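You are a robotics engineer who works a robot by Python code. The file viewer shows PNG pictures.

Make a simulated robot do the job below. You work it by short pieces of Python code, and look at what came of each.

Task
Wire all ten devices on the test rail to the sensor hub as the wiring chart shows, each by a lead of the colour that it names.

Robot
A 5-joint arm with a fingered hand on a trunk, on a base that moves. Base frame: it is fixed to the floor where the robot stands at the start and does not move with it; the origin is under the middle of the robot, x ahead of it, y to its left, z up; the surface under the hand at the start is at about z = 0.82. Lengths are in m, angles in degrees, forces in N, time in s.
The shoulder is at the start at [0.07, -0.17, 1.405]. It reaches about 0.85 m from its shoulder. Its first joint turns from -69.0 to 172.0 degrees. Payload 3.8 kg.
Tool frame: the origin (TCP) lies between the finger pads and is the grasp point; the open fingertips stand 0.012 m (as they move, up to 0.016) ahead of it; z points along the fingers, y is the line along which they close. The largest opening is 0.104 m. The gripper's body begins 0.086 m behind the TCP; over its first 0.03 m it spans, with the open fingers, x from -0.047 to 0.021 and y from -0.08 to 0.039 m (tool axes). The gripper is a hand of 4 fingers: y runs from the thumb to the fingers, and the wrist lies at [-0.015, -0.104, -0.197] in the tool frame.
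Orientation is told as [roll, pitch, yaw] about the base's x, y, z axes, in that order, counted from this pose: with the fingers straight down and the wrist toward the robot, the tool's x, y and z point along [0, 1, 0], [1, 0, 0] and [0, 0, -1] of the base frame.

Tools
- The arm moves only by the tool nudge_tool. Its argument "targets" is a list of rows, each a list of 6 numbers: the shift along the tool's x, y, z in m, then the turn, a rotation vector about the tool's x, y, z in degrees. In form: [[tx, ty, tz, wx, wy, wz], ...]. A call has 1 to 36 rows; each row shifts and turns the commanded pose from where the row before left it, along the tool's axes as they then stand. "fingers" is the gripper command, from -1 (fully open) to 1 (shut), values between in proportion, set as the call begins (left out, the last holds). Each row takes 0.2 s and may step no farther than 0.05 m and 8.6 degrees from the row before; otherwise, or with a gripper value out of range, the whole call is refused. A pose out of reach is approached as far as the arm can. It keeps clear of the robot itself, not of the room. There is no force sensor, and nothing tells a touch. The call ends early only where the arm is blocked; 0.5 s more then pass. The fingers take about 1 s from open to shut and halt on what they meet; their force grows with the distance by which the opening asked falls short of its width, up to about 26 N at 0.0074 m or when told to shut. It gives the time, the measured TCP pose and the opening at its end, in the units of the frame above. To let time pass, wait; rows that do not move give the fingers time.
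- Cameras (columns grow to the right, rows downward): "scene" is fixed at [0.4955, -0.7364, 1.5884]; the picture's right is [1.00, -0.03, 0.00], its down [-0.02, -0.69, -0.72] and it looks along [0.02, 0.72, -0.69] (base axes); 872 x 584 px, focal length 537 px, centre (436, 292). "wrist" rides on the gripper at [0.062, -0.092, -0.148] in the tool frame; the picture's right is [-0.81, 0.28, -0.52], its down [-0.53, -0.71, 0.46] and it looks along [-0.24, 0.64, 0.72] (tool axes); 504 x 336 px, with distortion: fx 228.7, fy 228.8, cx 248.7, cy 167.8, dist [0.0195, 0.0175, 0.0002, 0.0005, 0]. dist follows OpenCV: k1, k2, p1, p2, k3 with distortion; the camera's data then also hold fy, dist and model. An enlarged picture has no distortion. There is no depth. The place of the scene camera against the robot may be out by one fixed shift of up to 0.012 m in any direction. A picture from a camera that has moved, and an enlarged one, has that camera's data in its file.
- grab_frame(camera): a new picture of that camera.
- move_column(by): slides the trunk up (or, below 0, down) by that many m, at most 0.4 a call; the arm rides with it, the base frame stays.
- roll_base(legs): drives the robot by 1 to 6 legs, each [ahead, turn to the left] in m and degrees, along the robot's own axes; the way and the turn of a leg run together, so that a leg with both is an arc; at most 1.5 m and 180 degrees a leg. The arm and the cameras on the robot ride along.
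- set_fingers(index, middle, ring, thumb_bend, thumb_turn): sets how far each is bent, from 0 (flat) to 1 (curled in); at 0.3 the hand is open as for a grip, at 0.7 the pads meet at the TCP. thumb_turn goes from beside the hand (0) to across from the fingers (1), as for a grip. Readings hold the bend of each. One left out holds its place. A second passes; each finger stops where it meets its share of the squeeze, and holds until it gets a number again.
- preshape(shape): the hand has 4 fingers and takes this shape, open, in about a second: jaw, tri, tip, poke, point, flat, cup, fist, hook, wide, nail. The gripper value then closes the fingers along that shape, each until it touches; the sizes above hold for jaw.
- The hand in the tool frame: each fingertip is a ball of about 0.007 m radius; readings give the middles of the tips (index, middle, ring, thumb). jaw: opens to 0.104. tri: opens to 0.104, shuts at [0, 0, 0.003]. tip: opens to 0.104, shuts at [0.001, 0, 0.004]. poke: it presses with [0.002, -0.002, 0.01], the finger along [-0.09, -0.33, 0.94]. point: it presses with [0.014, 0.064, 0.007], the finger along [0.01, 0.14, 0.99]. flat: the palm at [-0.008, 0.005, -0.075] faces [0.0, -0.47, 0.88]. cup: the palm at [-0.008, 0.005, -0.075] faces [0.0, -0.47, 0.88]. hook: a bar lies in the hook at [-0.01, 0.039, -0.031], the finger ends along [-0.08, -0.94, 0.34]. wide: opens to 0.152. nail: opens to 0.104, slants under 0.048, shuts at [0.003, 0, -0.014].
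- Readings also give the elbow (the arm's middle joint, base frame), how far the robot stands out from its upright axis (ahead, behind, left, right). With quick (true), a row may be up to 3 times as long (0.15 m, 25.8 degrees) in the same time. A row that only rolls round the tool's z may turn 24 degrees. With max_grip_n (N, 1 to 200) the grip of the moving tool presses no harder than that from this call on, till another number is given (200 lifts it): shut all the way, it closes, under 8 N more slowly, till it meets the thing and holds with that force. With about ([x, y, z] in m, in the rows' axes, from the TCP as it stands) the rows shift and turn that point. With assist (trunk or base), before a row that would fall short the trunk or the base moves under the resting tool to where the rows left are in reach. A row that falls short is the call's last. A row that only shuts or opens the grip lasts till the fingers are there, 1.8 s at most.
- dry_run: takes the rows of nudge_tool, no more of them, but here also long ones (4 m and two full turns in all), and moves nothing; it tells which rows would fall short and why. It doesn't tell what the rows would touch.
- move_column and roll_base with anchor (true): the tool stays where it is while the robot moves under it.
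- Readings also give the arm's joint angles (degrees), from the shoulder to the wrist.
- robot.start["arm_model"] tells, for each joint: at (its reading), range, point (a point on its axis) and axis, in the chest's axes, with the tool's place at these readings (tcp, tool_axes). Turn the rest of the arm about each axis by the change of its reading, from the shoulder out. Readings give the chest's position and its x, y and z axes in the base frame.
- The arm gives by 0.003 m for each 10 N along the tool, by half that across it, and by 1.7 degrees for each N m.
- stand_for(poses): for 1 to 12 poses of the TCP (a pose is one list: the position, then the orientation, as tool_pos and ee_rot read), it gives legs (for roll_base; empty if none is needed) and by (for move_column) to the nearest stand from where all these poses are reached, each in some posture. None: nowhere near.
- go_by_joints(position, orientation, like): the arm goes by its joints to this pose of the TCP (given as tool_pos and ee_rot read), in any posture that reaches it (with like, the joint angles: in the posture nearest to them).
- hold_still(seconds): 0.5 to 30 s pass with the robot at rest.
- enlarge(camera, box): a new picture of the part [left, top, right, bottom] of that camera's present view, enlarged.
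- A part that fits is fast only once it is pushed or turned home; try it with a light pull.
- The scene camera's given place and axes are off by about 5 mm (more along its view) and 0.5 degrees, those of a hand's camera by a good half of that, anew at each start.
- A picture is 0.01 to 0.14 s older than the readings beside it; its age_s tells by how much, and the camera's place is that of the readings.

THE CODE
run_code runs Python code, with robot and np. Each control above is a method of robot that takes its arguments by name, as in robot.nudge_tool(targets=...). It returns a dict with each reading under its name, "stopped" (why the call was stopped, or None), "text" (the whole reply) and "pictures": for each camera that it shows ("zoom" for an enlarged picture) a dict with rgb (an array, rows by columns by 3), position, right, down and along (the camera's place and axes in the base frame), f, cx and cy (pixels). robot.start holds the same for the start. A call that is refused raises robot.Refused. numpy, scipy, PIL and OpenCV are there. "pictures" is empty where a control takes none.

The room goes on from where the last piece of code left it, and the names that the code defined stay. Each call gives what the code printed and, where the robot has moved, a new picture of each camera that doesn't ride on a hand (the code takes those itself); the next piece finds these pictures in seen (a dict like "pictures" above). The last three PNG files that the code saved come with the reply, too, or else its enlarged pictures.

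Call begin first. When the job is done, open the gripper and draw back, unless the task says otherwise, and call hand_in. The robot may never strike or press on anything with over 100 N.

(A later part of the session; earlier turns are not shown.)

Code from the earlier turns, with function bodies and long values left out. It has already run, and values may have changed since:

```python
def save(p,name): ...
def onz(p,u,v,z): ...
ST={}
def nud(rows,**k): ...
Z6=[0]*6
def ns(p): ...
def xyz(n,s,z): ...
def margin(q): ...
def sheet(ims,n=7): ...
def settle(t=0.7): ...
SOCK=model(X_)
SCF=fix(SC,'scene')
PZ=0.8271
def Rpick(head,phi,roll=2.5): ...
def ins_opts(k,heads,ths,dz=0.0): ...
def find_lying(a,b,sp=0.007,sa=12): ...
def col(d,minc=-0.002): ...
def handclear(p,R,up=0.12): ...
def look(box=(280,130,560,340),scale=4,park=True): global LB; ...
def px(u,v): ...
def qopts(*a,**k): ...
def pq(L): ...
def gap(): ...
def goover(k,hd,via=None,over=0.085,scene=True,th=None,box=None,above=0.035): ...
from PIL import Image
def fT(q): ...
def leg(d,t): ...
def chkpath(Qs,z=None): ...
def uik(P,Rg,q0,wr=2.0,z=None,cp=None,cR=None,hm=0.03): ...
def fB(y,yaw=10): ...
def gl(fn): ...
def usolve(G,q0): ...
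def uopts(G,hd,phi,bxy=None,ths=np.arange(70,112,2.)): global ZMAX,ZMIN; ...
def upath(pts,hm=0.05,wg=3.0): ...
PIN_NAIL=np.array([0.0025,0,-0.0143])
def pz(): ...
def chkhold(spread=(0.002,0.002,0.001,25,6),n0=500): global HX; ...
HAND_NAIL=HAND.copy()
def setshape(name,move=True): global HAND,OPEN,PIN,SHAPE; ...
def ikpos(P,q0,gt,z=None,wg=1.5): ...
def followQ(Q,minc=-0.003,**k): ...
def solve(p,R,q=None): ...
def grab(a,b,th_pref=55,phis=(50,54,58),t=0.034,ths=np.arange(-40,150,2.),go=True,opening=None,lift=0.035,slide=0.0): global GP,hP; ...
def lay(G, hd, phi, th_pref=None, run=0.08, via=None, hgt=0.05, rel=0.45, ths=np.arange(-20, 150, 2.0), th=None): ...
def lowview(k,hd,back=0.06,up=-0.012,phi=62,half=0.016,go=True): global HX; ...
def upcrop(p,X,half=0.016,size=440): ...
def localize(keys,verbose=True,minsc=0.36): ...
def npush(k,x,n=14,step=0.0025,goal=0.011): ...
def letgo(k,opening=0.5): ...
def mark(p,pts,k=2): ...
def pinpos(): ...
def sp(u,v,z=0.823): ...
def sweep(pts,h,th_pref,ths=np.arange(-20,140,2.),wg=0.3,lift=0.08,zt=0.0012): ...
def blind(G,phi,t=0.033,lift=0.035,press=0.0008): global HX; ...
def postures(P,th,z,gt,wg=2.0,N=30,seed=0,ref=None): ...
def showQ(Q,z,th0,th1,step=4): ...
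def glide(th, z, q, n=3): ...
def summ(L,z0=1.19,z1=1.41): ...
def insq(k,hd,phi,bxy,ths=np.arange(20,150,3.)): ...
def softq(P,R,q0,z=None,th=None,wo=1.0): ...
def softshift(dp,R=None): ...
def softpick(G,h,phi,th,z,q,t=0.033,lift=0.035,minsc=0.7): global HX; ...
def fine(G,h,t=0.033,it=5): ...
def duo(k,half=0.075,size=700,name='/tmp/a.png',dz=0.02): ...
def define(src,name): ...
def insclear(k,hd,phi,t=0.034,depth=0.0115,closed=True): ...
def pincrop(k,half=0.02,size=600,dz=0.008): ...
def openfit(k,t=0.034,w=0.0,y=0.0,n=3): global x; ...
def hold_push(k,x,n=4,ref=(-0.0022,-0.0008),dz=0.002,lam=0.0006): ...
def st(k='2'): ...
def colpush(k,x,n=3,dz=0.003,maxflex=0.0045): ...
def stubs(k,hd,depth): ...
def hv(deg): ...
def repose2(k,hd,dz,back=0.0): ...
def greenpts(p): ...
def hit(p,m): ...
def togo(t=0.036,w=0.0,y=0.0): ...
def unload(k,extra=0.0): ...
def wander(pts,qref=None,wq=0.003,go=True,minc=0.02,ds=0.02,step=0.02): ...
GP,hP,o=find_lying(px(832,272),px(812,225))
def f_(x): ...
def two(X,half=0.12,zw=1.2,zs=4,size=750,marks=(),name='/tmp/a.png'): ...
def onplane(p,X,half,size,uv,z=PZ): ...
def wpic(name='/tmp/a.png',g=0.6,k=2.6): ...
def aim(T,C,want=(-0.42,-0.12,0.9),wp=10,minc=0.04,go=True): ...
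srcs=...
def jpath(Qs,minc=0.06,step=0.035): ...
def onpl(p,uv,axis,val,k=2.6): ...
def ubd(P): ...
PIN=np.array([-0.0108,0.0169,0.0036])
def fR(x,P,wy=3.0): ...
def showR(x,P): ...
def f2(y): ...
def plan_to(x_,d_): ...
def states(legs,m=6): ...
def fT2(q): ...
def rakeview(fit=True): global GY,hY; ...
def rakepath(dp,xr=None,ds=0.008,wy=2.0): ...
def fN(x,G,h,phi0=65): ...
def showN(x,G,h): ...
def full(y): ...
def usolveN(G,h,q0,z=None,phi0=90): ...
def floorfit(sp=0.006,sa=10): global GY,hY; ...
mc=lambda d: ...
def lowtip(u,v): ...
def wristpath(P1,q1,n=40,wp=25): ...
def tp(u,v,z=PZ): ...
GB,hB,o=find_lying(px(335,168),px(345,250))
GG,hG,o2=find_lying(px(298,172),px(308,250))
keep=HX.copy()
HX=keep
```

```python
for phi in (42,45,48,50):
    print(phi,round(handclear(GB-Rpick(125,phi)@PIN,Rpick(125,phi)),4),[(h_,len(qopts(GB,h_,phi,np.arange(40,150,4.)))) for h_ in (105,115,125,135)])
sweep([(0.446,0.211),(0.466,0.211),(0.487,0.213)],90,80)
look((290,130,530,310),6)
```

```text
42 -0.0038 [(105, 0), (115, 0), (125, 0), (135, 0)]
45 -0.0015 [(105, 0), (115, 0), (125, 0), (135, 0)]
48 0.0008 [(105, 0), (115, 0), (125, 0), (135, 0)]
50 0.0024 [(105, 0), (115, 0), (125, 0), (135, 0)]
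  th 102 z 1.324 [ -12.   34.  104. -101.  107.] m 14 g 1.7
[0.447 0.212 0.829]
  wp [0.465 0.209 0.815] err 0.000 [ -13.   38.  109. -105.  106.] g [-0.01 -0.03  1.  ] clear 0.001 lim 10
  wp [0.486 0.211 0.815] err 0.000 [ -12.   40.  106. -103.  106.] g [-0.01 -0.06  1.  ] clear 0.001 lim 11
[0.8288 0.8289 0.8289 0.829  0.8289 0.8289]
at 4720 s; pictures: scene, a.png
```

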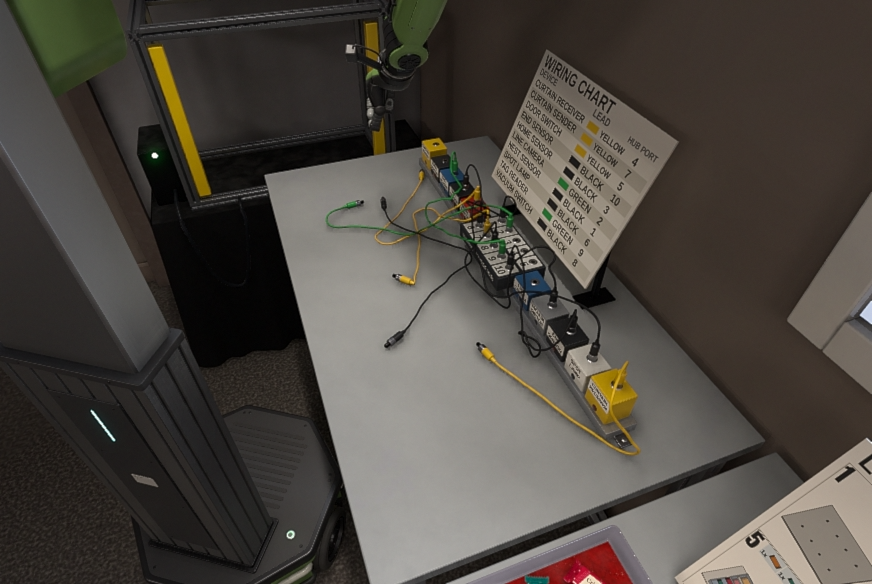

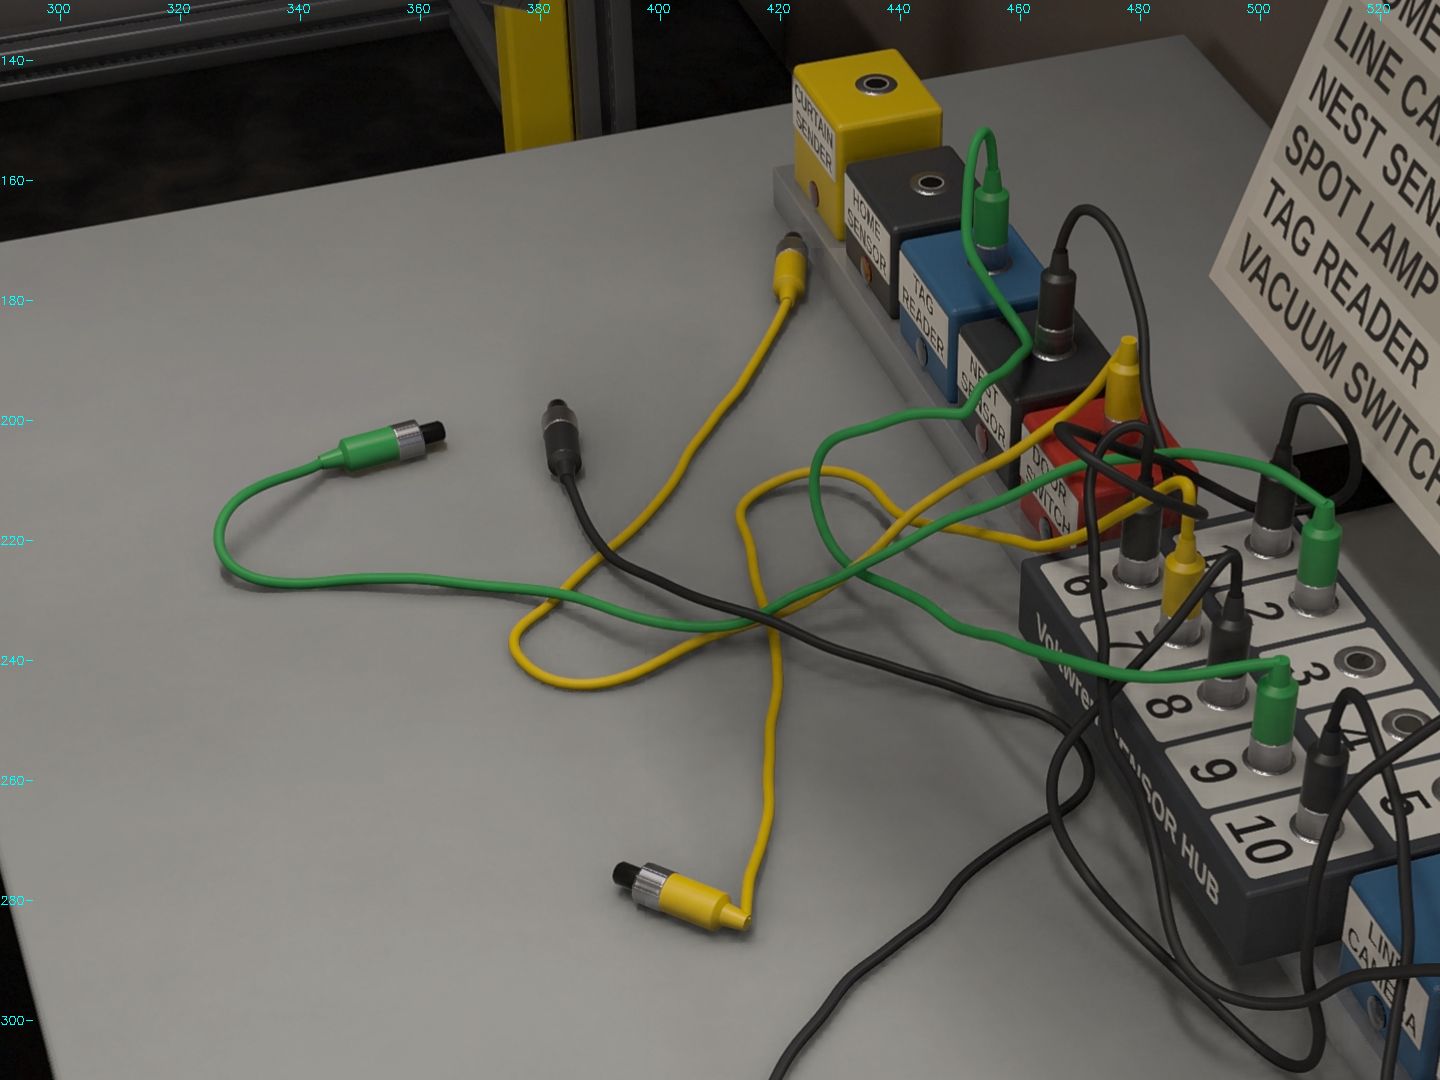

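```python
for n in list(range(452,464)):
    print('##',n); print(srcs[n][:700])
o=grab(px(557,400),px(569,482),96,phis=(54,56,58),t=0.036,go=False)
```

```text
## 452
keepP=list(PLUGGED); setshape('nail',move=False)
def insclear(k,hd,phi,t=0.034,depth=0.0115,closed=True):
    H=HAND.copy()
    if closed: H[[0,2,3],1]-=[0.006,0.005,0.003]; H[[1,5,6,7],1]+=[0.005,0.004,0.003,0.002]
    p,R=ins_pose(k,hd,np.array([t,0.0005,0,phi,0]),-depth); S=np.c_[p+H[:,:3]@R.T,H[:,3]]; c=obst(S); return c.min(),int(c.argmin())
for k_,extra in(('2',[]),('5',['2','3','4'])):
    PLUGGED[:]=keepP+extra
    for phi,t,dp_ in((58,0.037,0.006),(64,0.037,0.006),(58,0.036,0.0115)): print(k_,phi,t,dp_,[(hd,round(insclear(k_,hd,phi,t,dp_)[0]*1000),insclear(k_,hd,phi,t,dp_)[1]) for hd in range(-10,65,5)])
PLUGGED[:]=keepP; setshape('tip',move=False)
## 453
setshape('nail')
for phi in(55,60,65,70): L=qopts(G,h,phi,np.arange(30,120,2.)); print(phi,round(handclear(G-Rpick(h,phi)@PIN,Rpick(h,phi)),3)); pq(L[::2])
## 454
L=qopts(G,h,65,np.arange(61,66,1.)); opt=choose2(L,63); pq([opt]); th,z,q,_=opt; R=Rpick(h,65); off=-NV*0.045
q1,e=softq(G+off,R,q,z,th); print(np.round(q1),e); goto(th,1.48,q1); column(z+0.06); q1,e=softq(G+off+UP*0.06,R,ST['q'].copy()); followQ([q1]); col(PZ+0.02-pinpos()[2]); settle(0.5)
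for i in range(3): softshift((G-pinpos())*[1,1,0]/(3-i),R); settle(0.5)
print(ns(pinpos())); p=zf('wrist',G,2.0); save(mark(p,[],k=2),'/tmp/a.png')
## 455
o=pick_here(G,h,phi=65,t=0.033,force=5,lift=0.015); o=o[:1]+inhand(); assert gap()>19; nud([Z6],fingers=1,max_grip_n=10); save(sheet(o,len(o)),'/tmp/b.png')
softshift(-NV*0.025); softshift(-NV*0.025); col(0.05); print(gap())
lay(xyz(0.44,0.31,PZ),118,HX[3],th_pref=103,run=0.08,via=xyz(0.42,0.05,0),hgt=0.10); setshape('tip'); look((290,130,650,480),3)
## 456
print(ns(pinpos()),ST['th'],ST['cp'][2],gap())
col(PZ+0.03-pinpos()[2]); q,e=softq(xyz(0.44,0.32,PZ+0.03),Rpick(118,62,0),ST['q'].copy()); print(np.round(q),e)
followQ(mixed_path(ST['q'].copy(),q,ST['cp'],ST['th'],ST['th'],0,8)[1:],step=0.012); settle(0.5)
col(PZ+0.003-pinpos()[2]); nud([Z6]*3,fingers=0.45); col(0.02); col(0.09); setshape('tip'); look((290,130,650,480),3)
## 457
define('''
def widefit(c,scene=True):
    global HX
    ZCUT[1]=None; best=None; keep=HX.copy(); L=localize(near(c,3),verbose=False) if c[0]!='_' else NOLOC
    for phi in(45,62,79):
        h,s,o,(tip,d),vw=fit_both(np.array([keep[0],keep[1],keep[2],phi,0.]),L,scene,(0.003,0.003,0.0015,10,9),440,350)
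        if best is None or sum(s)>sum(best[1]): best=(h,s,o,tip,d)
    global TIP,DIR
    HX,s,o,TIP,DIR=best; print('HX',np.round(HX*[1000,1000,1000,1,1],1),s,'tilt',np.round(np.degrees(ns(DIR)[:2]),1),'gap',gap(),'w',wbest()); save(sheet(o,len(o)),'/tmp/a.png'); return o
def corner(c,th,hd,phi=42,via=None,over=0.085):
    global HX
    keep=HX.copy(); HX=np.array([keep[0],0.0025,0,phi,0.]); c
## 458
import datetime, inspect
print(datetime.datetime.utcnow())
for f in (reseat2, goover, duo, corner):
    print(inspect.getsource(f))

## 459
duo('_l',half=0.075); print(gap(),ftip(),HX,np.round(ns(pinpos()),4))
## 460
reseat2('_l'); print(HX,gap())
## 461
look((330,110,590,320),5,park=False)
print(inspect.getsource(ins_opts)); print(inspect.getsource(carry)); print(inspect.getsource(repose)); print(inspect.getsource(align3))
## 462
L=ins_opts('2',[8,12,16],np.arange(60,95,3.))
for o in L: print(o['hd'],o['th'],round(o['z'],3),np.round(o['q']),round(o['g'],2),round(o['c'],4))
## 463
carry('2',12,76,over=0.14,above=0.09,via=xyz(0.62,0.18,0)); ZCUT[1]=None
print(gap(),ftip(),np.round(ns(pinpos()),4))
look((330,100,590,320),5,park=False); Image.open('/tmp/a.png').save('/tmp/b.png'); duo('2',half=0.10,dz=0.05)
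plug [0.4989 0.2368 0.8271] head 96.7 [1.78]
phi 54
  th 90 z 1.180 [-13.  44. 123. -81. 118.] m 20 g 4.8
at 4720 s; pictures: a.png
```

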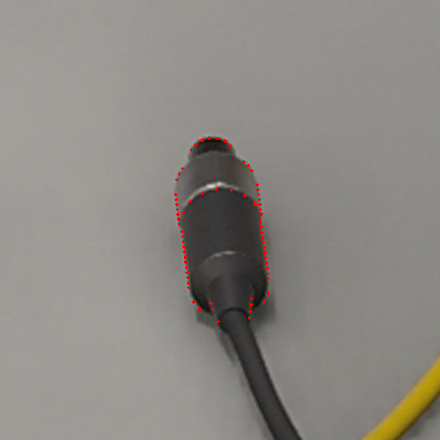

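```python
for phi in (54,55,56): pq(qopts(GP,hP,phi,np.arange(80,120,3.)))
o=grab(px(557,400),px(569,482),94,phis=(55,),t=0.036,ths=np.arange(88,104,1.))
```

```text
th 89 z 1.174 [-11.  42. 124. -82. 116.] m 20 g 4.5
  th 92 z 1.190 [-17.  47. 122. -79. 124.] m 21 g 5.6
  th 107 z 1.225 [ -62.   90.  120.  -71. -167.] m 4 g 3.4
  th 89 z 1.178 [-11.  42. 123. -83. 114.] m 21 g 4.2
  th 92 z 1.195 [-16.  46. 122. -79. 122.] m 22 g 5.3
  th 89 z 1.182 [-10.  41. 122. -83. 113.] m 21 g 4.0
  th 92 z 1.200 [-16.  45. 121. -80. 121.] m 23 g 4.9
  th 95 z 1.214 [-21.  50. 120. -77. 129.] m 24 g 5.8
plug [0.4988 0.2368 0.8271] head 96.6 [1.78]
phi 55
  th 90 z 1.184 [-12.  43. 122. -82. 117.] m 21 g 4.5
 pick offset [ -2.9  -3.  -19.8] head 95.4 [1.17]
 pick offset [-0.9 -0.2 -5.3] head 95.7 [1.59]
HX [34.9  0.3 -0.3 77.  -1.6] [1.8] open 0.0088 [  4.1  11.7 -12.6   3.3 -13.9 -15.2]
w -0.8 gap 25.6
  hold [34.8  0.7 -0.4 76.9 -1.8] [1.84] w -0.3 gap 25.4 [  3.8  11.5 -13.8   3.3 -13.9 -15.2]
at 4740 s; pictures: scene, a.png
```

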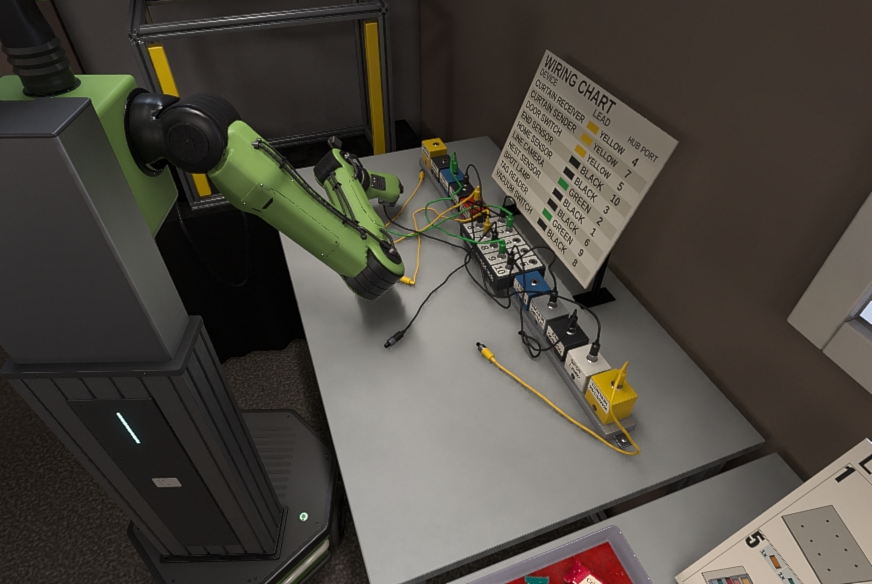

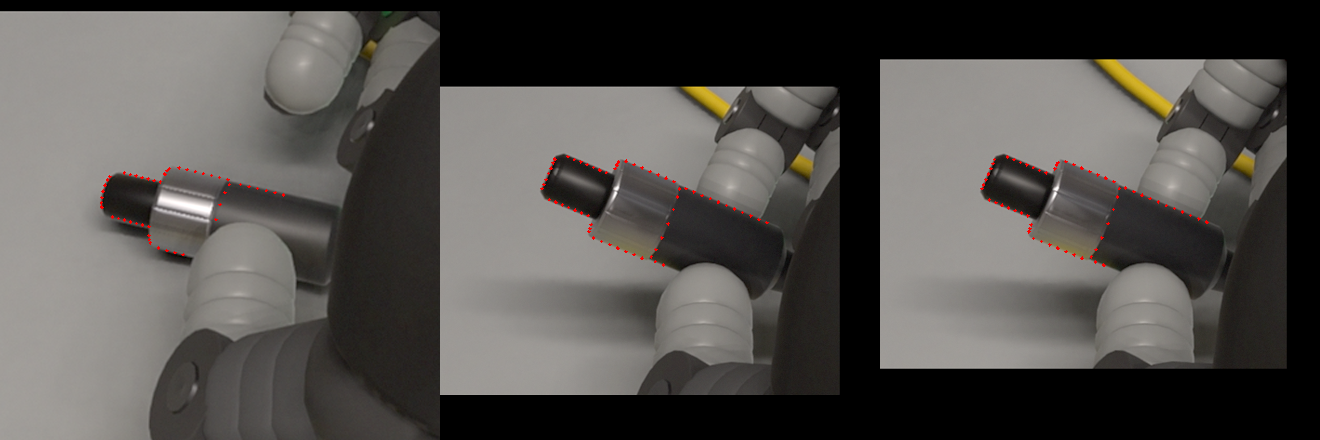

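```python
print(srcs[457]); print({k:np.round(ns(v),3) for k,v in SOCK.items() if k[0]=='_'})
print([n for n in srcs if 'reseat' in srcs[n]])
```

```text
define('''
{'_c': array([ 0.6  , -0.148,  0.829]), '_l': array([0.629, 0.384, 0.846])}
[108, 109, 117, 123, 138, 165, 180, 190, 237, 241, 256, 378, 457, 458, 460]
at 4740 s; pictures: none, as the robot has not moved
```

```python
keep=HX.copy()
for k in ('3','4','5'):
  for phi_ in (30,36,42,47):
    for hd_ in (0,8,16,24):
        HX=np.array([0.036,0.000,0,phi_,0.]); L=ins_opts(k,[hd_],np.arange(40,120,4.))
        print(k,phi_,hd_,stubs(k,hd_,0.0105),[(int(o['th']),float(round(o['z'],2)),float(round(o['g'],1)),round(o['c']*1000)) for o in L][::2])
HX=keep; print(np.round(HAND_NAIL,3),PIN_NAIL)
```

```text
3 30 0 [36.  7. 10. 13. 24.] [(68, 1.22, 1.9, -8), (76, 1.29, 2.1, -8), (84, 1.36, 2.3, -8), (92, 1.41, 2.8, -8)]
3 30 8 [38.  8.  5. 17. 21.] [(68, 1.21, 1.8, -4), (76, 1.28, 2.2, -4), (84, 1.34, 2.5, -4), (92, 1.39, 3.0, -4)]
3 30 16 [39.  9.  2. 22. 20.] [(68, 1.19, 1.7, 1), (76, 1.27, 2.1, 1), (84, 1.32, 2.5, 1), (92, 1.36, 3.1, 1)]
3 30 24 [40. 11. -1. 28. 22.] [(72, 1.21, 1.8, 5), (80, 1.28, 2.4, 5), (88, 1.32, 2.9, 5), (96, 1.35, 3.9, 5)]
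3 36 0 [34.  1.  5.  7. 21.] [(64, 1.18, 1.7, -7), (72, 1.27, 1.9, -7), (80, 1.34, 2.1, -7), (88, 1.41, 2.4, -7)]
3 36 8 [37.  4. -1. 11. 16.] [(68, 1.22, 1.8, -3), (76, 1.3, 2.1, -3), (84, 1.36, 2.4, -3), (92, 1.41, 3.0, -3)]
3 36 16 [38.  7. -5. 17. 14.] [(68, 1.2, 1.7, 2), (76, 1.28, 2.1, 2), (84, 1.34, 2.5, 2), (92, 1.38, 3.1, 2), (116, 1.34, 3.4, 2)]
3 36 24 [40. 10. -8. 23. 14.] [(68, 1.18, 1.6, 6), (76, 1.26, 2.1, 6), (84, 1.32, 2.6, 6), (92, 1.36, 3.4, 6), (116, 1.29, 2.6, 6)]
3 42 0 [32. -4.  1.  1. 20.] [(64, 1.18, 1.7, -6), (72, 1.28, 1.8, -6), (80, 1.36, 1.8, -6)]
3 42 8 [36.  1. -6.  6. 13.] [(68, 1.23, 1.7, -2), (76, 1.31, 2.0, -2), (84, 1.38, 2.2, -2)]
3 42 16 [ 38.   5. -11.  12.   8.] [(68, 1.21, 1.7, 3), (76, 1.3, 2.1, 3), (84, 1.36, 2.4, 3), (92, 1.4, 3.4, 3)]
3 42 24 [ 41.   9. -14.  18.   8.] [(68, 1.19, 1.6, 4), (76, 1.28, 2.1, 4), (84, 1.33, 2.6, 4), (92, 1.37, 3.5, 4)]
3 47 0 [31. -7. -1. -4. 19.] [(68, 1.23, 1.6, -6), (76, 1.34, 1.6, -6)]
3 47 8 [35.  0. -8.  1. 11.] [(68, 1.23, 1.7, -1), (76, 1.33, 1.8, -1), (84, 1.4, 2.2, -1)]
3 47 16 [ 37.   5. -15.   8.   5.] [(68, 1.22, 1.7, 3), (76, 1.31, 2.0, 3), (84, 1.38, 2.5, 3)]
3 47 24 [ 41.   8. -18.  13.   3.] [(68, 1.2, 1.7, 2), (76, 1.29, 2.1, 2), (84, 1.35, 2.6, 2), (92, 1.39, 4.0, 2)]
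4 30 0 [71. 36.  7. 25.  0.] [(64, 1.21, 1.8, 12), (72, 1.28, 2.1, 12), (80, 1.34, 2.4, 12), (88, 1.39, 2.7, 12)]
4 30 8 [72. 38.  8. 22.  4.] [(64, 1.19, 1.7, 14), (72, 1.27, 2.1, 14), (80, 1.33, 2.4, 14), (88, 1.37, 2.9, 14), (96, 1.4, 4.4, 14)]
4 30 16 [74. 39.  9. 20.  9.] [(68, 1.22, 1.8, 11), (76, 1.28, 2.3, 11), (84, 1.33, 2.8, 11), (92, 1.36, 3.6, 11), (116, 1.26, 1.4, 11)]
4 30 24 [76. 40. 11. 17. 15.] [(68, 1.19, 1.7, 8), (76, 1.26, 2.3, 8), (84, 1.31, 2.8, 8), (92, 1.33, 3.8, 8), (112, 1.27, 4.7, 8)]
4 36 0 [70. 34.  1. 20. -6.] [(64, 1.21, 1.8, 7), (72, 1.29, 2.0, 7), (80, 1.36, 2.2, 7), (112, 1.4, 4.5, 7)]
4 36 8 [71. 37.  4. 17. -4.] [(64, 1.2, 1.7, 10), (72, 1.28, 2.1, 10), (80, 1.35, 2.4, 10), (88, 1.39, 2.9, 10), (116, 1.32, 1.9, 10)]
4 36 16 [74. 38.  7. 14.  2.] [(64, 1.18, 1.6, 8), (72, 1.27, 2.1, 8), (80, 1.33, 2.5, 8), (88, 1.37, 3.1, 8), (112, 1.33, 4.7, 8)]
4 36 24 [77. 40. 10. 12. 10.] [(68, 1.21, 1.8, 6), (76, 1.28, 2.3, 6), (84, 1.32, 2.8, 6), (92, 1.35, 4.0, 6)]
4 42 0 [ 69.  32.  -4.  15. -12.] [(64, 1.22, 1.7, 1), (72, 1.31, 1.9, 1), (80, 1.39, 2.0, 1)]
4 42 8 [ 71.  36.   1.  11. -11.] [(64, 1.21, 1.7, 4), (72, 1.29, 2.0, 4), (80, 1.37, 2.3, 4), (116, 1.31, 1.5, 4)]
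4 42 16 [74. 38.  5.  9. -3.] [(64, 1.19, 1.6, 5), (72, 1.28, 2.0, 5), (80, 1.34, 2.4, 5), (88, 1.39, 3.3, 5)]
4 42 24 [77. 41.  9.  7.  4.] [(68, 1.22, 1.8, 4), (76, 1.29, 2.3, 4), (84, 1.34, 2.8, 4), (92, 1.37, 4.4, 4)]
4 47 0 [ 68.  31.  -7.  11. -15.] [(64, 1.22, 1.6, -3), (72, 1.32, 1.7, -3)]
4 47 8 [ 71.  35.   0.   7. -15.] [(64, 1.21, 1.6, 0), (72, 1.31, 1.9, 0), (80, 1.38, 2.2, 0)]
4 47 16 [74. 37.  5.  4. -6.] [(64, 1.2, 1.6, 4), (72, 1.29, 2.0, 4), (80, 1.36, 2.4, 4), (88, 1.4, 3.6, 4)]
4 47 24 [78. 41.  8.  3. -1.] [(68, 1.23, 1.8, 2), (76, 1.3, 2.3, 2), (84, 1.35, 3.0, 2)]
5 30 0 [107.  71.  36.  19.  10.] [(60, 1.19, 1.7, 13), (68, 1.27, 2.1, 13), (76, 1.33, 2.4, 13), (84, 1.38, 2.8, 13), (92, 1.41, 3.9, 13), (116, 1.29, 1.2, 13)]
5 30 8 [108.  72.  38.  17.   5.] [(64, 1.21, 1.8, 14), (72, 1.28, 2.2, 14), (80, 1.33, 2.6, 14), (88, 1.37, 3.4, 14), (112, 1.31, 2.6, 14)]
5 30 16 [110.  74.  39.  15.   2.] [(64, 1.19, 1.7, 11), (72, 1.26, 2.2, 11), (80, 1.31, 2.7, 11), (88, 1.34, 3.4, 11), (112, 1.25, 1.3, 11)]
5 30 24 [113.  76.  40.  12.  -1.] [(68, 1.21, 1.9, 8), (76, 1.27, 2.5, 8), (84, 1.3, 3.1, 8)]
5 36 0 [106.  70.  34.  14.   5.] [(60, 1.19, 1.7, 12), (68, 1.28, 2.0, 12), (76, 1.35, 2.3, 12), (84, 1.4, 2.7, 12), (116, 1.28, 1.1, 12)]
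5 36 8 [108.  71.  37.  13.  -1.] [(64, 1.23, 1.8, 11), (72, 1.3, 2.2, 11), (80, 1.35, 2.6, 11), (88, 1.39, 3.4, 11), (112, 1.32, 2.2, 11)]
5 36 16 [110.  74.  38.  12.  -5.] [(64, 1.21, 1.8, 8), (72, 1.28, 2.2, 8), (80, 1.33, 2.7, 8), (88, 1.37, 3.8, 8), (112, 1.26, 1.3, 8)]
5 36 24 [114.  77.  40.  10.  -8.] [(64, 1.18, 1.6, 6), (72, 1.26, 2.2, 6), (80, 1.3, 2.7, 6), (88, 1.33, 3.8, 6)]
5 42 0 [105.  69.  32.   9.   1.] [(60, 1.2, 1.7, 7), (68, 1.29, 1.9, 7), (76, 1.37, 2.1, 7), (116, 1.26, 1.0, 7)]
5 42 8 [108.  71.  36.   8.  -6.] [(60, 1.19, 1.6, 7), (68, 1.28, 2.0, 7), (76, 1.35, 2.3, 7), (84, 1.4, 3.0, 7)]
5 42 16 [111.  74.  38.  10. -11.] [(64, 1.22, 1.8, 5), (72, 1.29, 2.2, 5), (80, 1.35, 2.7, 5), (88, 1.38, 4.0, 5)]
5 42 24 [115.  77.  41.   9. -14.] [(64, 1.19, 1.7, 4), (72, 1.27, 2.2, 4), (80, 1.32, 2.9, 4), (88, 1.35, 4.4, 4)]
5 47 0 [105.  68.  31.   4.  -1.] [(60, 1.2, 1.6, 3), (68, 1.3, 1.7, 3), (76, 1.39, 2.0, 3)]
5 47 8 [107.  71.  35.   4.  -8.] [(60, 1.19, 1.6, 3), (68, 1.29, 1.9, 3), (76, 1.36, 2.2, 3)]
5 47 16 [111.  74.  37.   7. -15.] [(64, 1.23, 1.8, 4), (72, 1.31, 2.2, 4), (80, 1.36, 2.7, 4)]
5 47 24 [115.  78.  41.   8. -18.] [(64, 1.2, 1.7, 2), (72, 1.28, 2.2, 2), (80, 1.33, 2.9, 2)]
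[[ 0.003  0.018 -0.014  0.007]
 [ 0.002 -0.018 -0.014  0.007]
 [ 0.003  0.031 -0.027  0.01 ]
 [ 0.003  0.037 -0.047  0.011]
 [ 0.004  0.032 -0.066  0.012]
 [ 0.002 -0.035 -0.025  0.01 ]
 [ 0.002 -0.043 -0.038  0.011]
 [ 0.003 -0.044 -0.053  0.013]
 [ 0.007 -0.038 -0.07   0.016]
 [ 0.008 -0.036 -0.09   0.018]
 [-0.01   0.014 -0.042  0.011]
 [-0.01  -0.004 -0.047  0.008]
 [-0.027  0.013 -0.048  0.011]
 [-0.025 -0.007 -0.055  0.008]
 [-0.026  0.022 -0.085  0.019]
 [ 0.002  0.022 -0.085  0.02 ]
 [-0.012 -0.015 -0.115  0.034]
 [-0.013 -0.06  -0.145  0.038]
 [ 0.066 -0.094 -0.158  0.022]
 [-0.015 -0.104 -0.197  0.048]] [ 0.0025  0.     -0.0143]
at 4740 s; pictures: none, as the robot has not moved
```

```python
nud([Z6],fingers=1,max_grip_n=6); col(PZ+0.008-pinpos()[2]); settle(0.5); col(PZ+0.0008-pinpos()[2]); settle(0.5); print(pinpos(),gap())
nud([Z6],fingers=1,max_grip_n=14); settle(0.5); col(0.008); col(0.03); HX[3]=62; o=chkhold(spread=(0.002,0.002,0.001,12,5)); save(sheet(o,len(o)),'/tmp/a.png')
keep=HX.copy(); HX=np.array([0.035,0.0,0,34,0.])
for hd_ in (-24,-16,-8,0): print(hd_,[(int(o['th']),float(round(o['z'],2)),float(round(o['g'],1)),round(o['c']*1000)) for o in ins_opts('_l',[hd_],np.arange(70,130,4.))])
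HX=keep
```

```text
[0.3966 0.3813 0.8282] 25.4
  hold [34.7  0.2 -0.2 70.3 -1. ] [1.87] w -1.3 gap 25.6 [  2.6  11.4 -13.1   1.3 -14.2 -14.9]
-24 [(94, 1.24, 1.6, 11), (98, 1.3, 2.5, 11), (102, 1.34, 3.5, 11), (106, 1.37, 4.6, 11)]
-16 [(86, 1.27, 1.5, 12), (90, 1.33, 2.8, 12), (94, 1.37, 4.3, 12)]
-8 [(122, 1.3, 2.5, 13), (126, 1.33, 1.9, 13)]
0 [(98, 1.19, 2.3, 14), (102, 1.2, 2.5, 14), (106, 1.22, 2.6, 14), (110, 1.24, 2.6, 14), (114, 1.26, 2.5, 14), (118, 1.29, 2.2, 14), (122, 1.32, 1.9, 14), (126, 1.36, 1.5, 14)]
at 4747 s; pictures: scene, a.png
```

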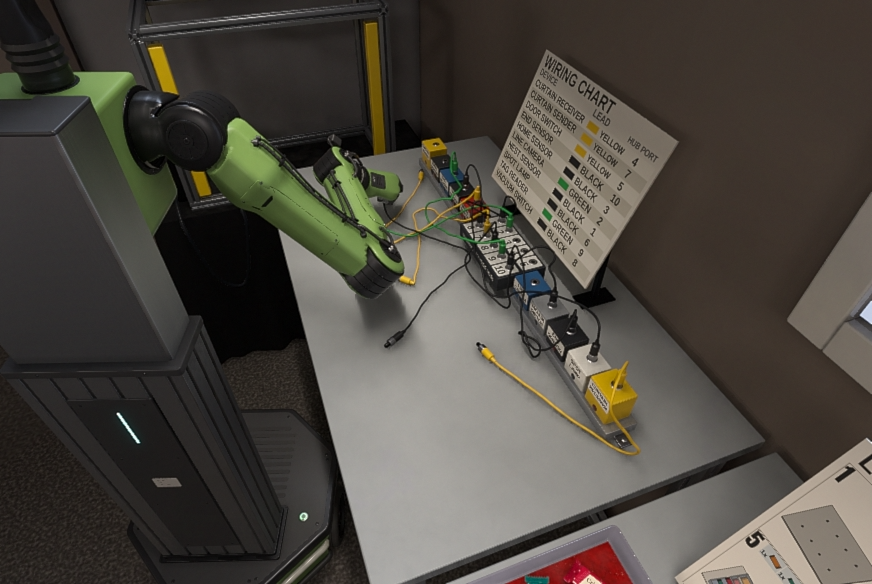

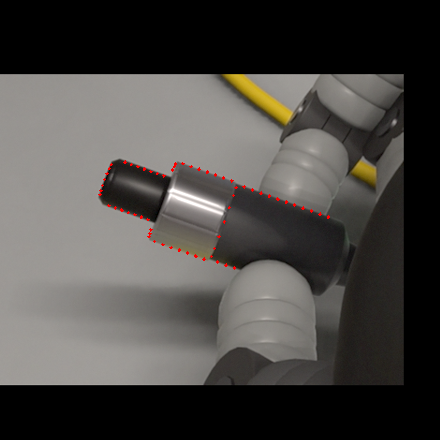

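```python
o=corner('_l',88,-16,phi=38,via=xyz(0.53,0.30,0)); Image.open('/tmp/a.png').save('/tmp/b.png'); print(np.round(ns(pinpos()),4))
look((330,100,590,320),5,park=False)
```

```text
transit: zc 1.287 turns 1 clear 0.048 far 0.00 n 0.50..0.64 s 0.24..0.38 z 0.92..0.97
HX [34.3 -1.3 -0.9 77.7 -4.7] [1.38, 0.79] tilt [-36.4   5.3] gap 24.8 w -2.4
[0.6268 0.3827 0.9122]
at 4759 s; pictures: scene, b.png, a.png
```

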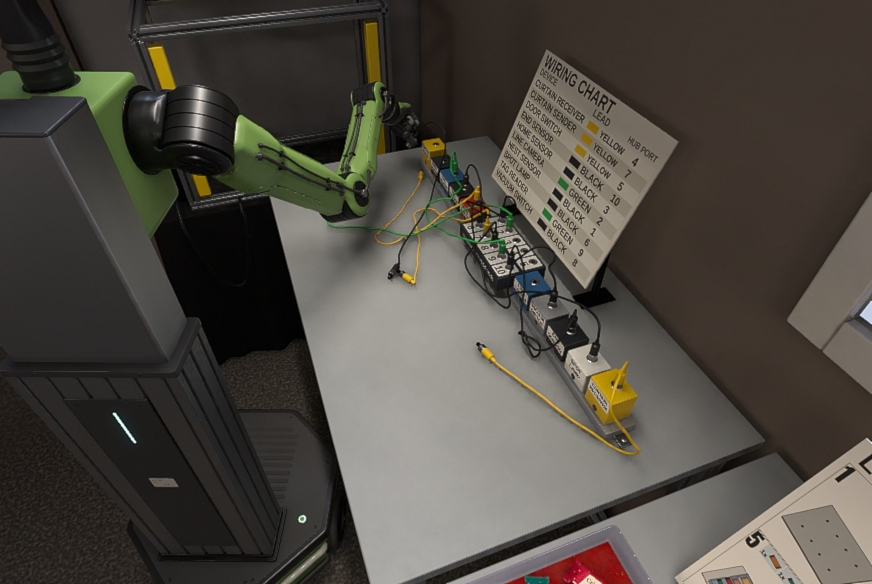

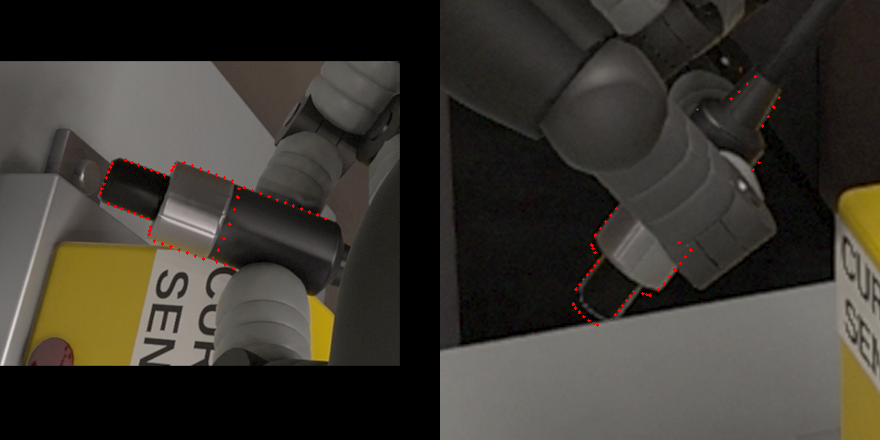

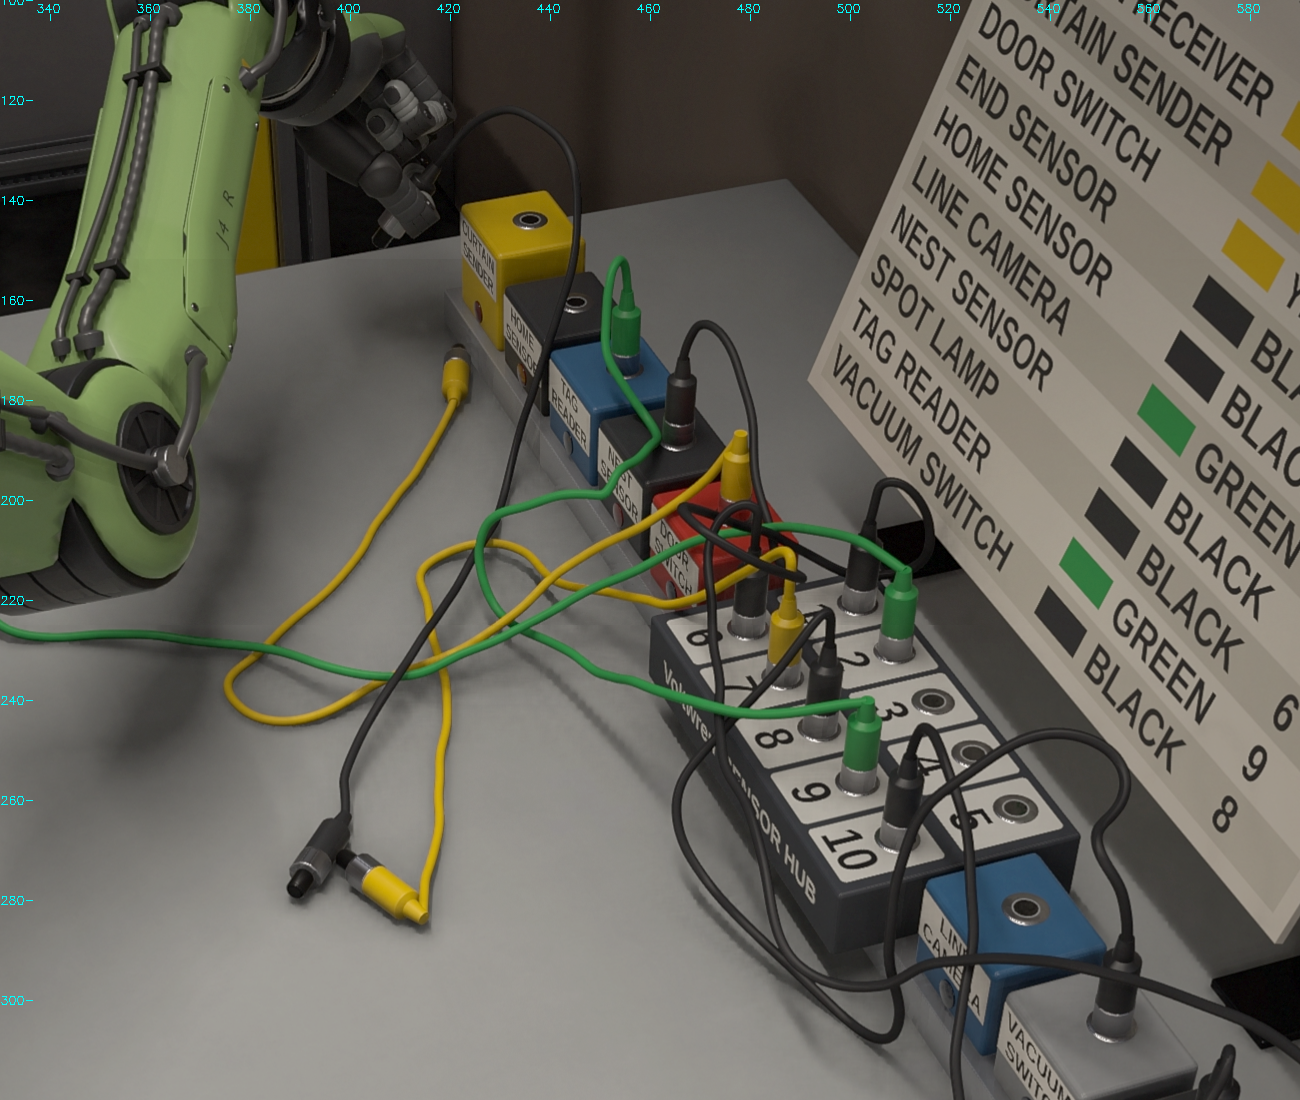

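```python
reseat2('_l',over=0.0010,force=20); print(HX,gap())
```

```text
23.9 [  3.1  10.7 -13.    2.8 -13.2 -14.4] [0.6415 0.3843 0.8772]
24.5 [  3.9  10.6 -14.    2.5 -13.9 -15.4] [0.6448 0.3832 0.8778]
  loc [0. 0. 0.] [0. 0. 0.] socks [] patches 0/0 rms 0.0 learnt 0
HX [34.7 -3.  -1.4 68.2  0.4] [1.32, 0.99] | tip-sock n,s,z [-18.3   2.   31.4] tilt [-27.5   8. ] gap 24.8
[  3.2  10.9 -13.8   2.8 -13.9 -14.5] -3.0
[ 0.0347 -0.003  -0.0014 68.174   0.3871] 24.8
at 4777 s; pictures: scene, a.png
```

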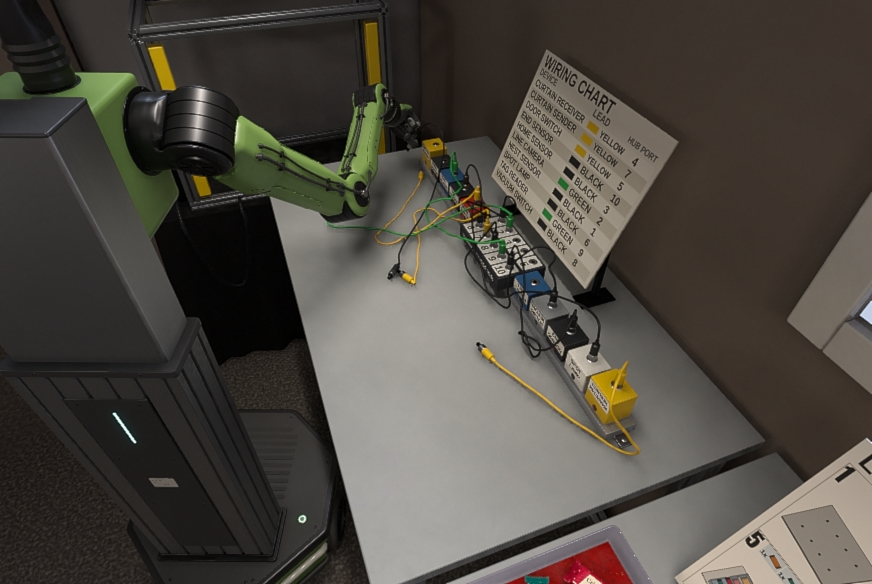

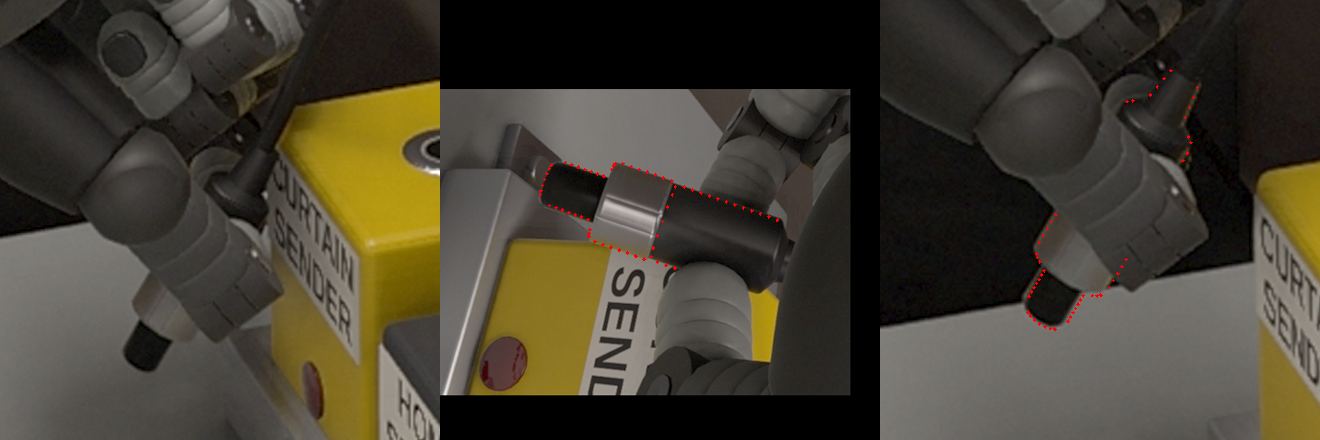

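```python
keep=HX.copy()
def show(L): return [(int(o['th']),float(round(o['z'],2)),float(round(o['g'],1)),round(o['c']*1000)) for o in L]
for phi_ in (68,55,36):
    HX=np.array([0.035,-0.002,0,phi_,0.])
    for hd_ in (-16,-8,0,8,16,24): print('HS',phi_,hd_,show(ins_opts('HS',[hd_],np.arange(70,130,4.))))
setshape('tip',move=False)
for k in '345':
  for phi_ in (32,40):
    HX=np.array([0.036,0,0,phi_,-3.])
    for hd_ in (8,16,24): print(k,'tip',phi_,hd_,stubs(k,hd_,0.0105),show(ins_opts(k,[hd_],np.arange(68,90,8.))))
setshape('nail',move=False); HX=keep
```

```text
HS 68 -16 [(106, 1.2, 1.6, 8), (110, 1.24, 1.9, 8)]
HS 68 -8 []
HS 68 0 []
HS 68 8 [(86, 1.3, 1.1, 7), (90, 1.24, 1.5, 7)]
HS 68 16 []
HS 68 24 [(98, 1.37, 1.0, -2)]
HS 55 -16 [(90, 1.18, 3.1, 10), (94, 1.22, 4.6, 10), (110, 1.28, 5.0, 11)]
HS 55 -8 [(78, 1.21, 3.6, 10), (102, 1.23, 3.9, 10)]
HS 55 0 [(90, 1.38, 2.0, 10), (94, 1.35, 2.2, 10), (98, 1.2, 2.2, 10), (98, 1.31, 1.9, 10)]
HS 55 8 [(98, 1.22, 1.2, 6)]
HS 55 16 [(98, 1.24, 1.1, 3)]
HS 55 24 [(98, 1.25, 1.3, -3), (102, 1.32, 1.3, -3), (106, 1.38, 1.5, -3)]
HS 36 -16 [(70, 1.38, 1.6, 13), (114, 1.33, 2.6, 13), (118, 1.36, 1.8, 13)]
HS 36 -8 [(94, 1.24, 2.6, 13), (98, 1.26, 2.7, 13), (102, 1.27, 2.7, 13), (106, 1.29, 2.5, 13), (110, 1.32, 2.2, 13), (114, 1.36, 1.7, 13), (118, 1.41, 1.1, 13)]
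HS 36 0 [(90, 1.19, 2.1, 9), (94, 1.21, 2.3, 8), (98, 1.24, 2.3, 8), (102, 1.27, 2.3, 8), (106, 1.3, 2.2, 8), (110, 1.33, 1.9, 8), (114, 1.37, 1.7, 9)]
HS 36 8 [(94, 1.2, 2.0, 5), (98, 1.23, 2.1, 5), (102, 1.27, 2.1, 5), (106, 1.3, 2.0, 5), (110, 1.34, 2.0, 5), (114, 1.38, 2.0, 5)]
HS 36 16 [(94, 1.19, 1.8, 3), (98, 1.23, 1.9, 3), (102, 1.27, 2.0, 3), (106, 1.3, 2.1, 3), (110, 1.34, 2.1, 3), (114, 1.37, 2.2, 3), (118, 1.4, 2.5, 3)]
HS 36 24 [(98, 1.22, 1.8, 1), (102, 1.26, 2.0, 1), (106, 1.29, 2.1, 1), (110, 1.33, 2.2, 1), (114, 1.36, 2.5, 1), (118, 1.38, 2.8, 1), (122, 1.4, 3.8, 1)]
3 tip 32 8 [43.  9. 10. 18. 16.] [(68, 1.24, 1.8, 3), (76, 1.31, 2.1, 3), (84, 1.37, 2.4, 3)]
3 tip 32 16 [45. 12.  5. 23. 16.] [(68, 1.22, 1.7, 7), (76, 1.3, 2.2, 7), (84, 1.35, 2.6, 7)]
3 tip 32 24 [48. 16.  1. 29. 17.] [(68, 1.2, 1.6, 10), (76, 1.28, 2.2, 10), (84, 1.33, 2.7, 10)]
3 tip 40 8 [41.  4.  3. 10. 11.] [(68, 1.25, 1.8, 5), (76, 1.34, 2.0, 5), (84, 1.4, 2.3, 5)]
3 tip 40 16 [45. 10. -1. 15.  7.] [(68, 1.24, 1.8, 8), (76, 1.32, 2.1, 8), (84, 1.38, 2.5, 8)]
3 tip 40 24 [49. 14. -8. 21.  5.] [(68, 1.22, 1.7, 7), (76, 1.3, 2.2, 7), (84, 1.35, 2.7, 7)]
4 tip 32 8 [78. 43.  9. 25.  2.] [(68, 1.26, 1.9, 15), (76, 1.33, 2.3, 15), (84, 1.38, 2.7, 15)]
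4 tip 32 16 [81. 45. 12. 20. 10.] [(68, 1.24, 1.9, 14), (76, 1.31, 2.3, 14), (84, 1.36, 2.8, 14)]
4 tip 32 24 [85. 48. 16. 16. 18.] [(68, 1.22, 1.8, 13), (76, 1.29, 2.3, 13), (84, 1.33, 2.9, 13)]
4 tip 40 8 [78. 41.  4. 19. -6.] [(68, 1.28, 1.9, 10), (76, 1.35, 2.1, 10)]
4 tip 40 16 [81. 45. 10. 15.  3.] [(68, 1.26, 1.9, 10), (76, 1.33, 2.3, 10), (84, 1.39, 2.9, 10)]
4 tip 40 24 [86. 49. 14. 10. 12.] [(68, 1.24, 1.9, 7), (76, 1.31, 2.4, 7), (84, 1.36, 3.0, 7)]
5 tip 32 8 [115.  78.  43.  18.  10.] [(68, 1.28, 2.1, 15), (76, 1.34, 2.4, 15), (84, 1.39, 3.0, 15)]
5 tip 32 16 [119.  81.  45.  17.   5.] [(68, 1.26, 2.0, 14), (76, 1.32, 2.5, 14), (84, 1.36, 3.1, 14)]
5 tip 32 24 [123.  85.  48.  18.   1.] [(68, 1.23, 2.0, 13), (76, 1.29, 2.5, 13), (84, 1.33, 3.3, 13)]
5 tip 40 8 [115.  78.  41.  13.   3.] [(68, 1.3, 2.0, 10), (76, 1.37, 2.4, 10)]
5 tip 40 16 [119.  81.  45.  13.  -1.] [(68, 1.28, 2.0, 10), (76, 1.34, 2.5, 10), (84, 1.39, 3.4, 10)]
5 tip 40 24 [124.  86.  49.  15.  -8.] [(68, 1.25, 2.0, 7), (76, 1.31, 2.6, 7), (84, 1.35, 3.5, 7)]
at 4777 s; pictures: none, as the robot has not moved
```

```python
print(ST['th'],ST['q'],ST['cp'])
for phi_ in (68,74):
    HX=np.array([0.0347,-0.003,-0.001,phi_,0.])
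    for hd_ in range(-28,22,4):
        L=ins_opts('HS',[hd_],np.arange(70,130,2.)); print(phi_,hd_,[(int(o['th']),float(round(o['z'],2)),float(round(o['g'],1)),round(o['c']*1000),int(margin(o['q'])),int(o['q'][4])) for o in L])
HX=keep.copy()
```

```text
88.02862114532992 [ 32.9  27.   78.1 -67.2 -23.4] [-0.0003 -0.0611  1.218 ]
68 -28 [(108, 1.18, 2.0, 7, 37, 29), (110, 1.21, 2.2, 7, 38, 35), (112, 1.23, 2.3, 7, 36, 40), (114, 1.24, 2.5, 7, 31, 45), (116, 1.26, 2.6, 7, 28, 49), (118, 1.27, 2.7, 7, 25, 53), (120, 1.28, 2.9, 7, 22, 56), (122, 1.29, 3.0, 7, 19, 58), (124, 1.3, 3.1, 7, 17, 61), (126, 1.31, 3.2, 7, 15, 63), (128, 1.32, 3.3, 7, 13, 65)]
68 -24 [(108, 1.19, 2.1, 7, 39, 35), (110, 1.21, 2.2, 7, 33, 42), (112, 1.23, 2.4, 7, 28, 47), (114, 1.25, 2.5, 7, 24, 52), (116, 1.26, 2.6, 7, 20, 57), (118, 1.27, 2.7, 7, 16, 60), (120, 1.28, 2.8, 7, 13, 64), (122, 1.29, 3.0, 7, 11, 67), (124, 1.3, 3.0, 7, 8, 69), (126, 1.31, 3.1, 7, 6, 72)]
68 -20 [(106, 1.18, 2.0, 7, 38, 35), (108, 1.2, 2.1, 7, 30, 44), (110, 1.22, 2.1, 7, 23, 52), (112, 1.24, 2.2, 7, 18, 58), (114, 1.25, 2.4, 7, 13, 64), (116, 1.27, 2.5, 7, 9, 68)]
68 -16 [(106, 1.2, 1.6, 7, 25, 51), (108, 1.22, 1.7, 7, 14, 63), (110, 1.24, 1.9, 7, 7, 71)]
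68 -12 []
68 -8 []
68 -4 []
68 0 []
68 4 [(76, 1.31, 1.2, 8, 43, -56), (78, 1.29, 1.5, 8, 47, -52), (80, 1.27, 2.0, 8, 51, -48), (82, 1.26, 2.2, 8, 55, -43), (84, 1.24, 2.5, 8, 58, -39), (86, 1.23, 2.7, 8, 56, -34), (88, 1.22, 2.8, 8, 53, -28), (90, 1.2, 2.7, 8, 50, -21), (92, 1.18, 2.4, 8, 48, -13)]
68 8 [(86, 1.3, 1.1, 8, 59, -38), (88, 1.27, 1.4, 8, 61, -31), (90, 1.24, 1.5, 8, 56, -23), (92, 1.21, 1.3, 8, 51, -13)]
68 12 []
68 16 []
68 20 []
74 -28 [(112, 1.2, 2.1, 6, 32, 41), (114, 1.22, 2.3, 6, 28, 45), (116, 1.23, 2.4, 6, 24, 49), (118, 1.25, 2.6, 6, 21, 53), (120, 1.26, 2.7, 6, 19, 55), (122, 1.27, 2.8, 6, 16, 58), (124, 1.28, 2.9, 6, 14, 60), (126, 1.29, 3.0, 6, 13, 62), (128, 1.29, 3.1, 6, 11, 64)]
74 -24 [(110, 1.19, 2.0, 6, 29, 44), (112, 1.21, 2.1, 6, 24, 49), (114, 1.22, 2.3, 6, 20, 54), (116, 1.24, 2.4, 6, 16, 57), (118, 1.25, 2.6, 6, 13, 61), (120, 1.26, 2.7, 6, 11, 63), (122, 1.27, 2.8, 6, 8, 66), (124, 1.28, 2.9, 6, 6, 68)]
74 -20 [(108, 1.18, 1.7, 6, 25, 49), (110, 1.2, 1.9, 6, 18, 55), (112, 1.22, 2.1, 6, 13, 60), (114, 1.24, 2.3, 6, 9, 65), (116, 1.25, 2.4, 6, 6, 68)]
74 -16 [(106, 1.19, 1.4, 6, 16, 59), (108, 1.21, 1.7, 6, 9, 66)]
74 -12 [(102, 1.19, 1.0, 6, 7, 69)]
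74 -8 []
74 -4 []
74 0 []
74 4 [(70, 1.23, 1.1, 6, 37, -67), (72, 1.22, 1.4, 6, 40, -63)]
74 8 [(80, 1.27, 1.1, 7, 51, -51), (82, 1.24, 1.4, 7, 56, -46), (84, 1.21, 1.7, 7, 55, -41), (86, 1.19, 1.8, 7, 51, -34)]
74 12 [(88, 1.21, 1.0, 6, 54, -29)]
74 16 []
74 20 []
at 4777 s; pictures: none, as the robot has not moved
```

```python
nud([Z6],fingers=1,max_grip_n=17); k='HS'
o=goover('HS',6,th=88,over=0.085,above=0.03)
```

```text
transit: zc 1.324 turns 0 clear 0.066 far 0.00 n 0.64..0.70 s 0.30..0.38 z 1.00..1.00
  loc [0.8 0.6 0.7] [ 1.5 -0.8  0.4] socks ['HS', 'CS'] patches 4/4 rms 0.9 learnt 0
HX [35.4 -3.4 -1.9 69.  -0.6] [1.25, 1.0] | tip-sock n,s,z [ 1.8 -0.8 28.4] tilt [-0.6 -1.3] gap 23.9
w -3.9 gap 23.9 [  4.6   9.7 -13.9   2.7 -14.2 -15.7]
at 4785 s; pictures: scene, b.png, a.png
```

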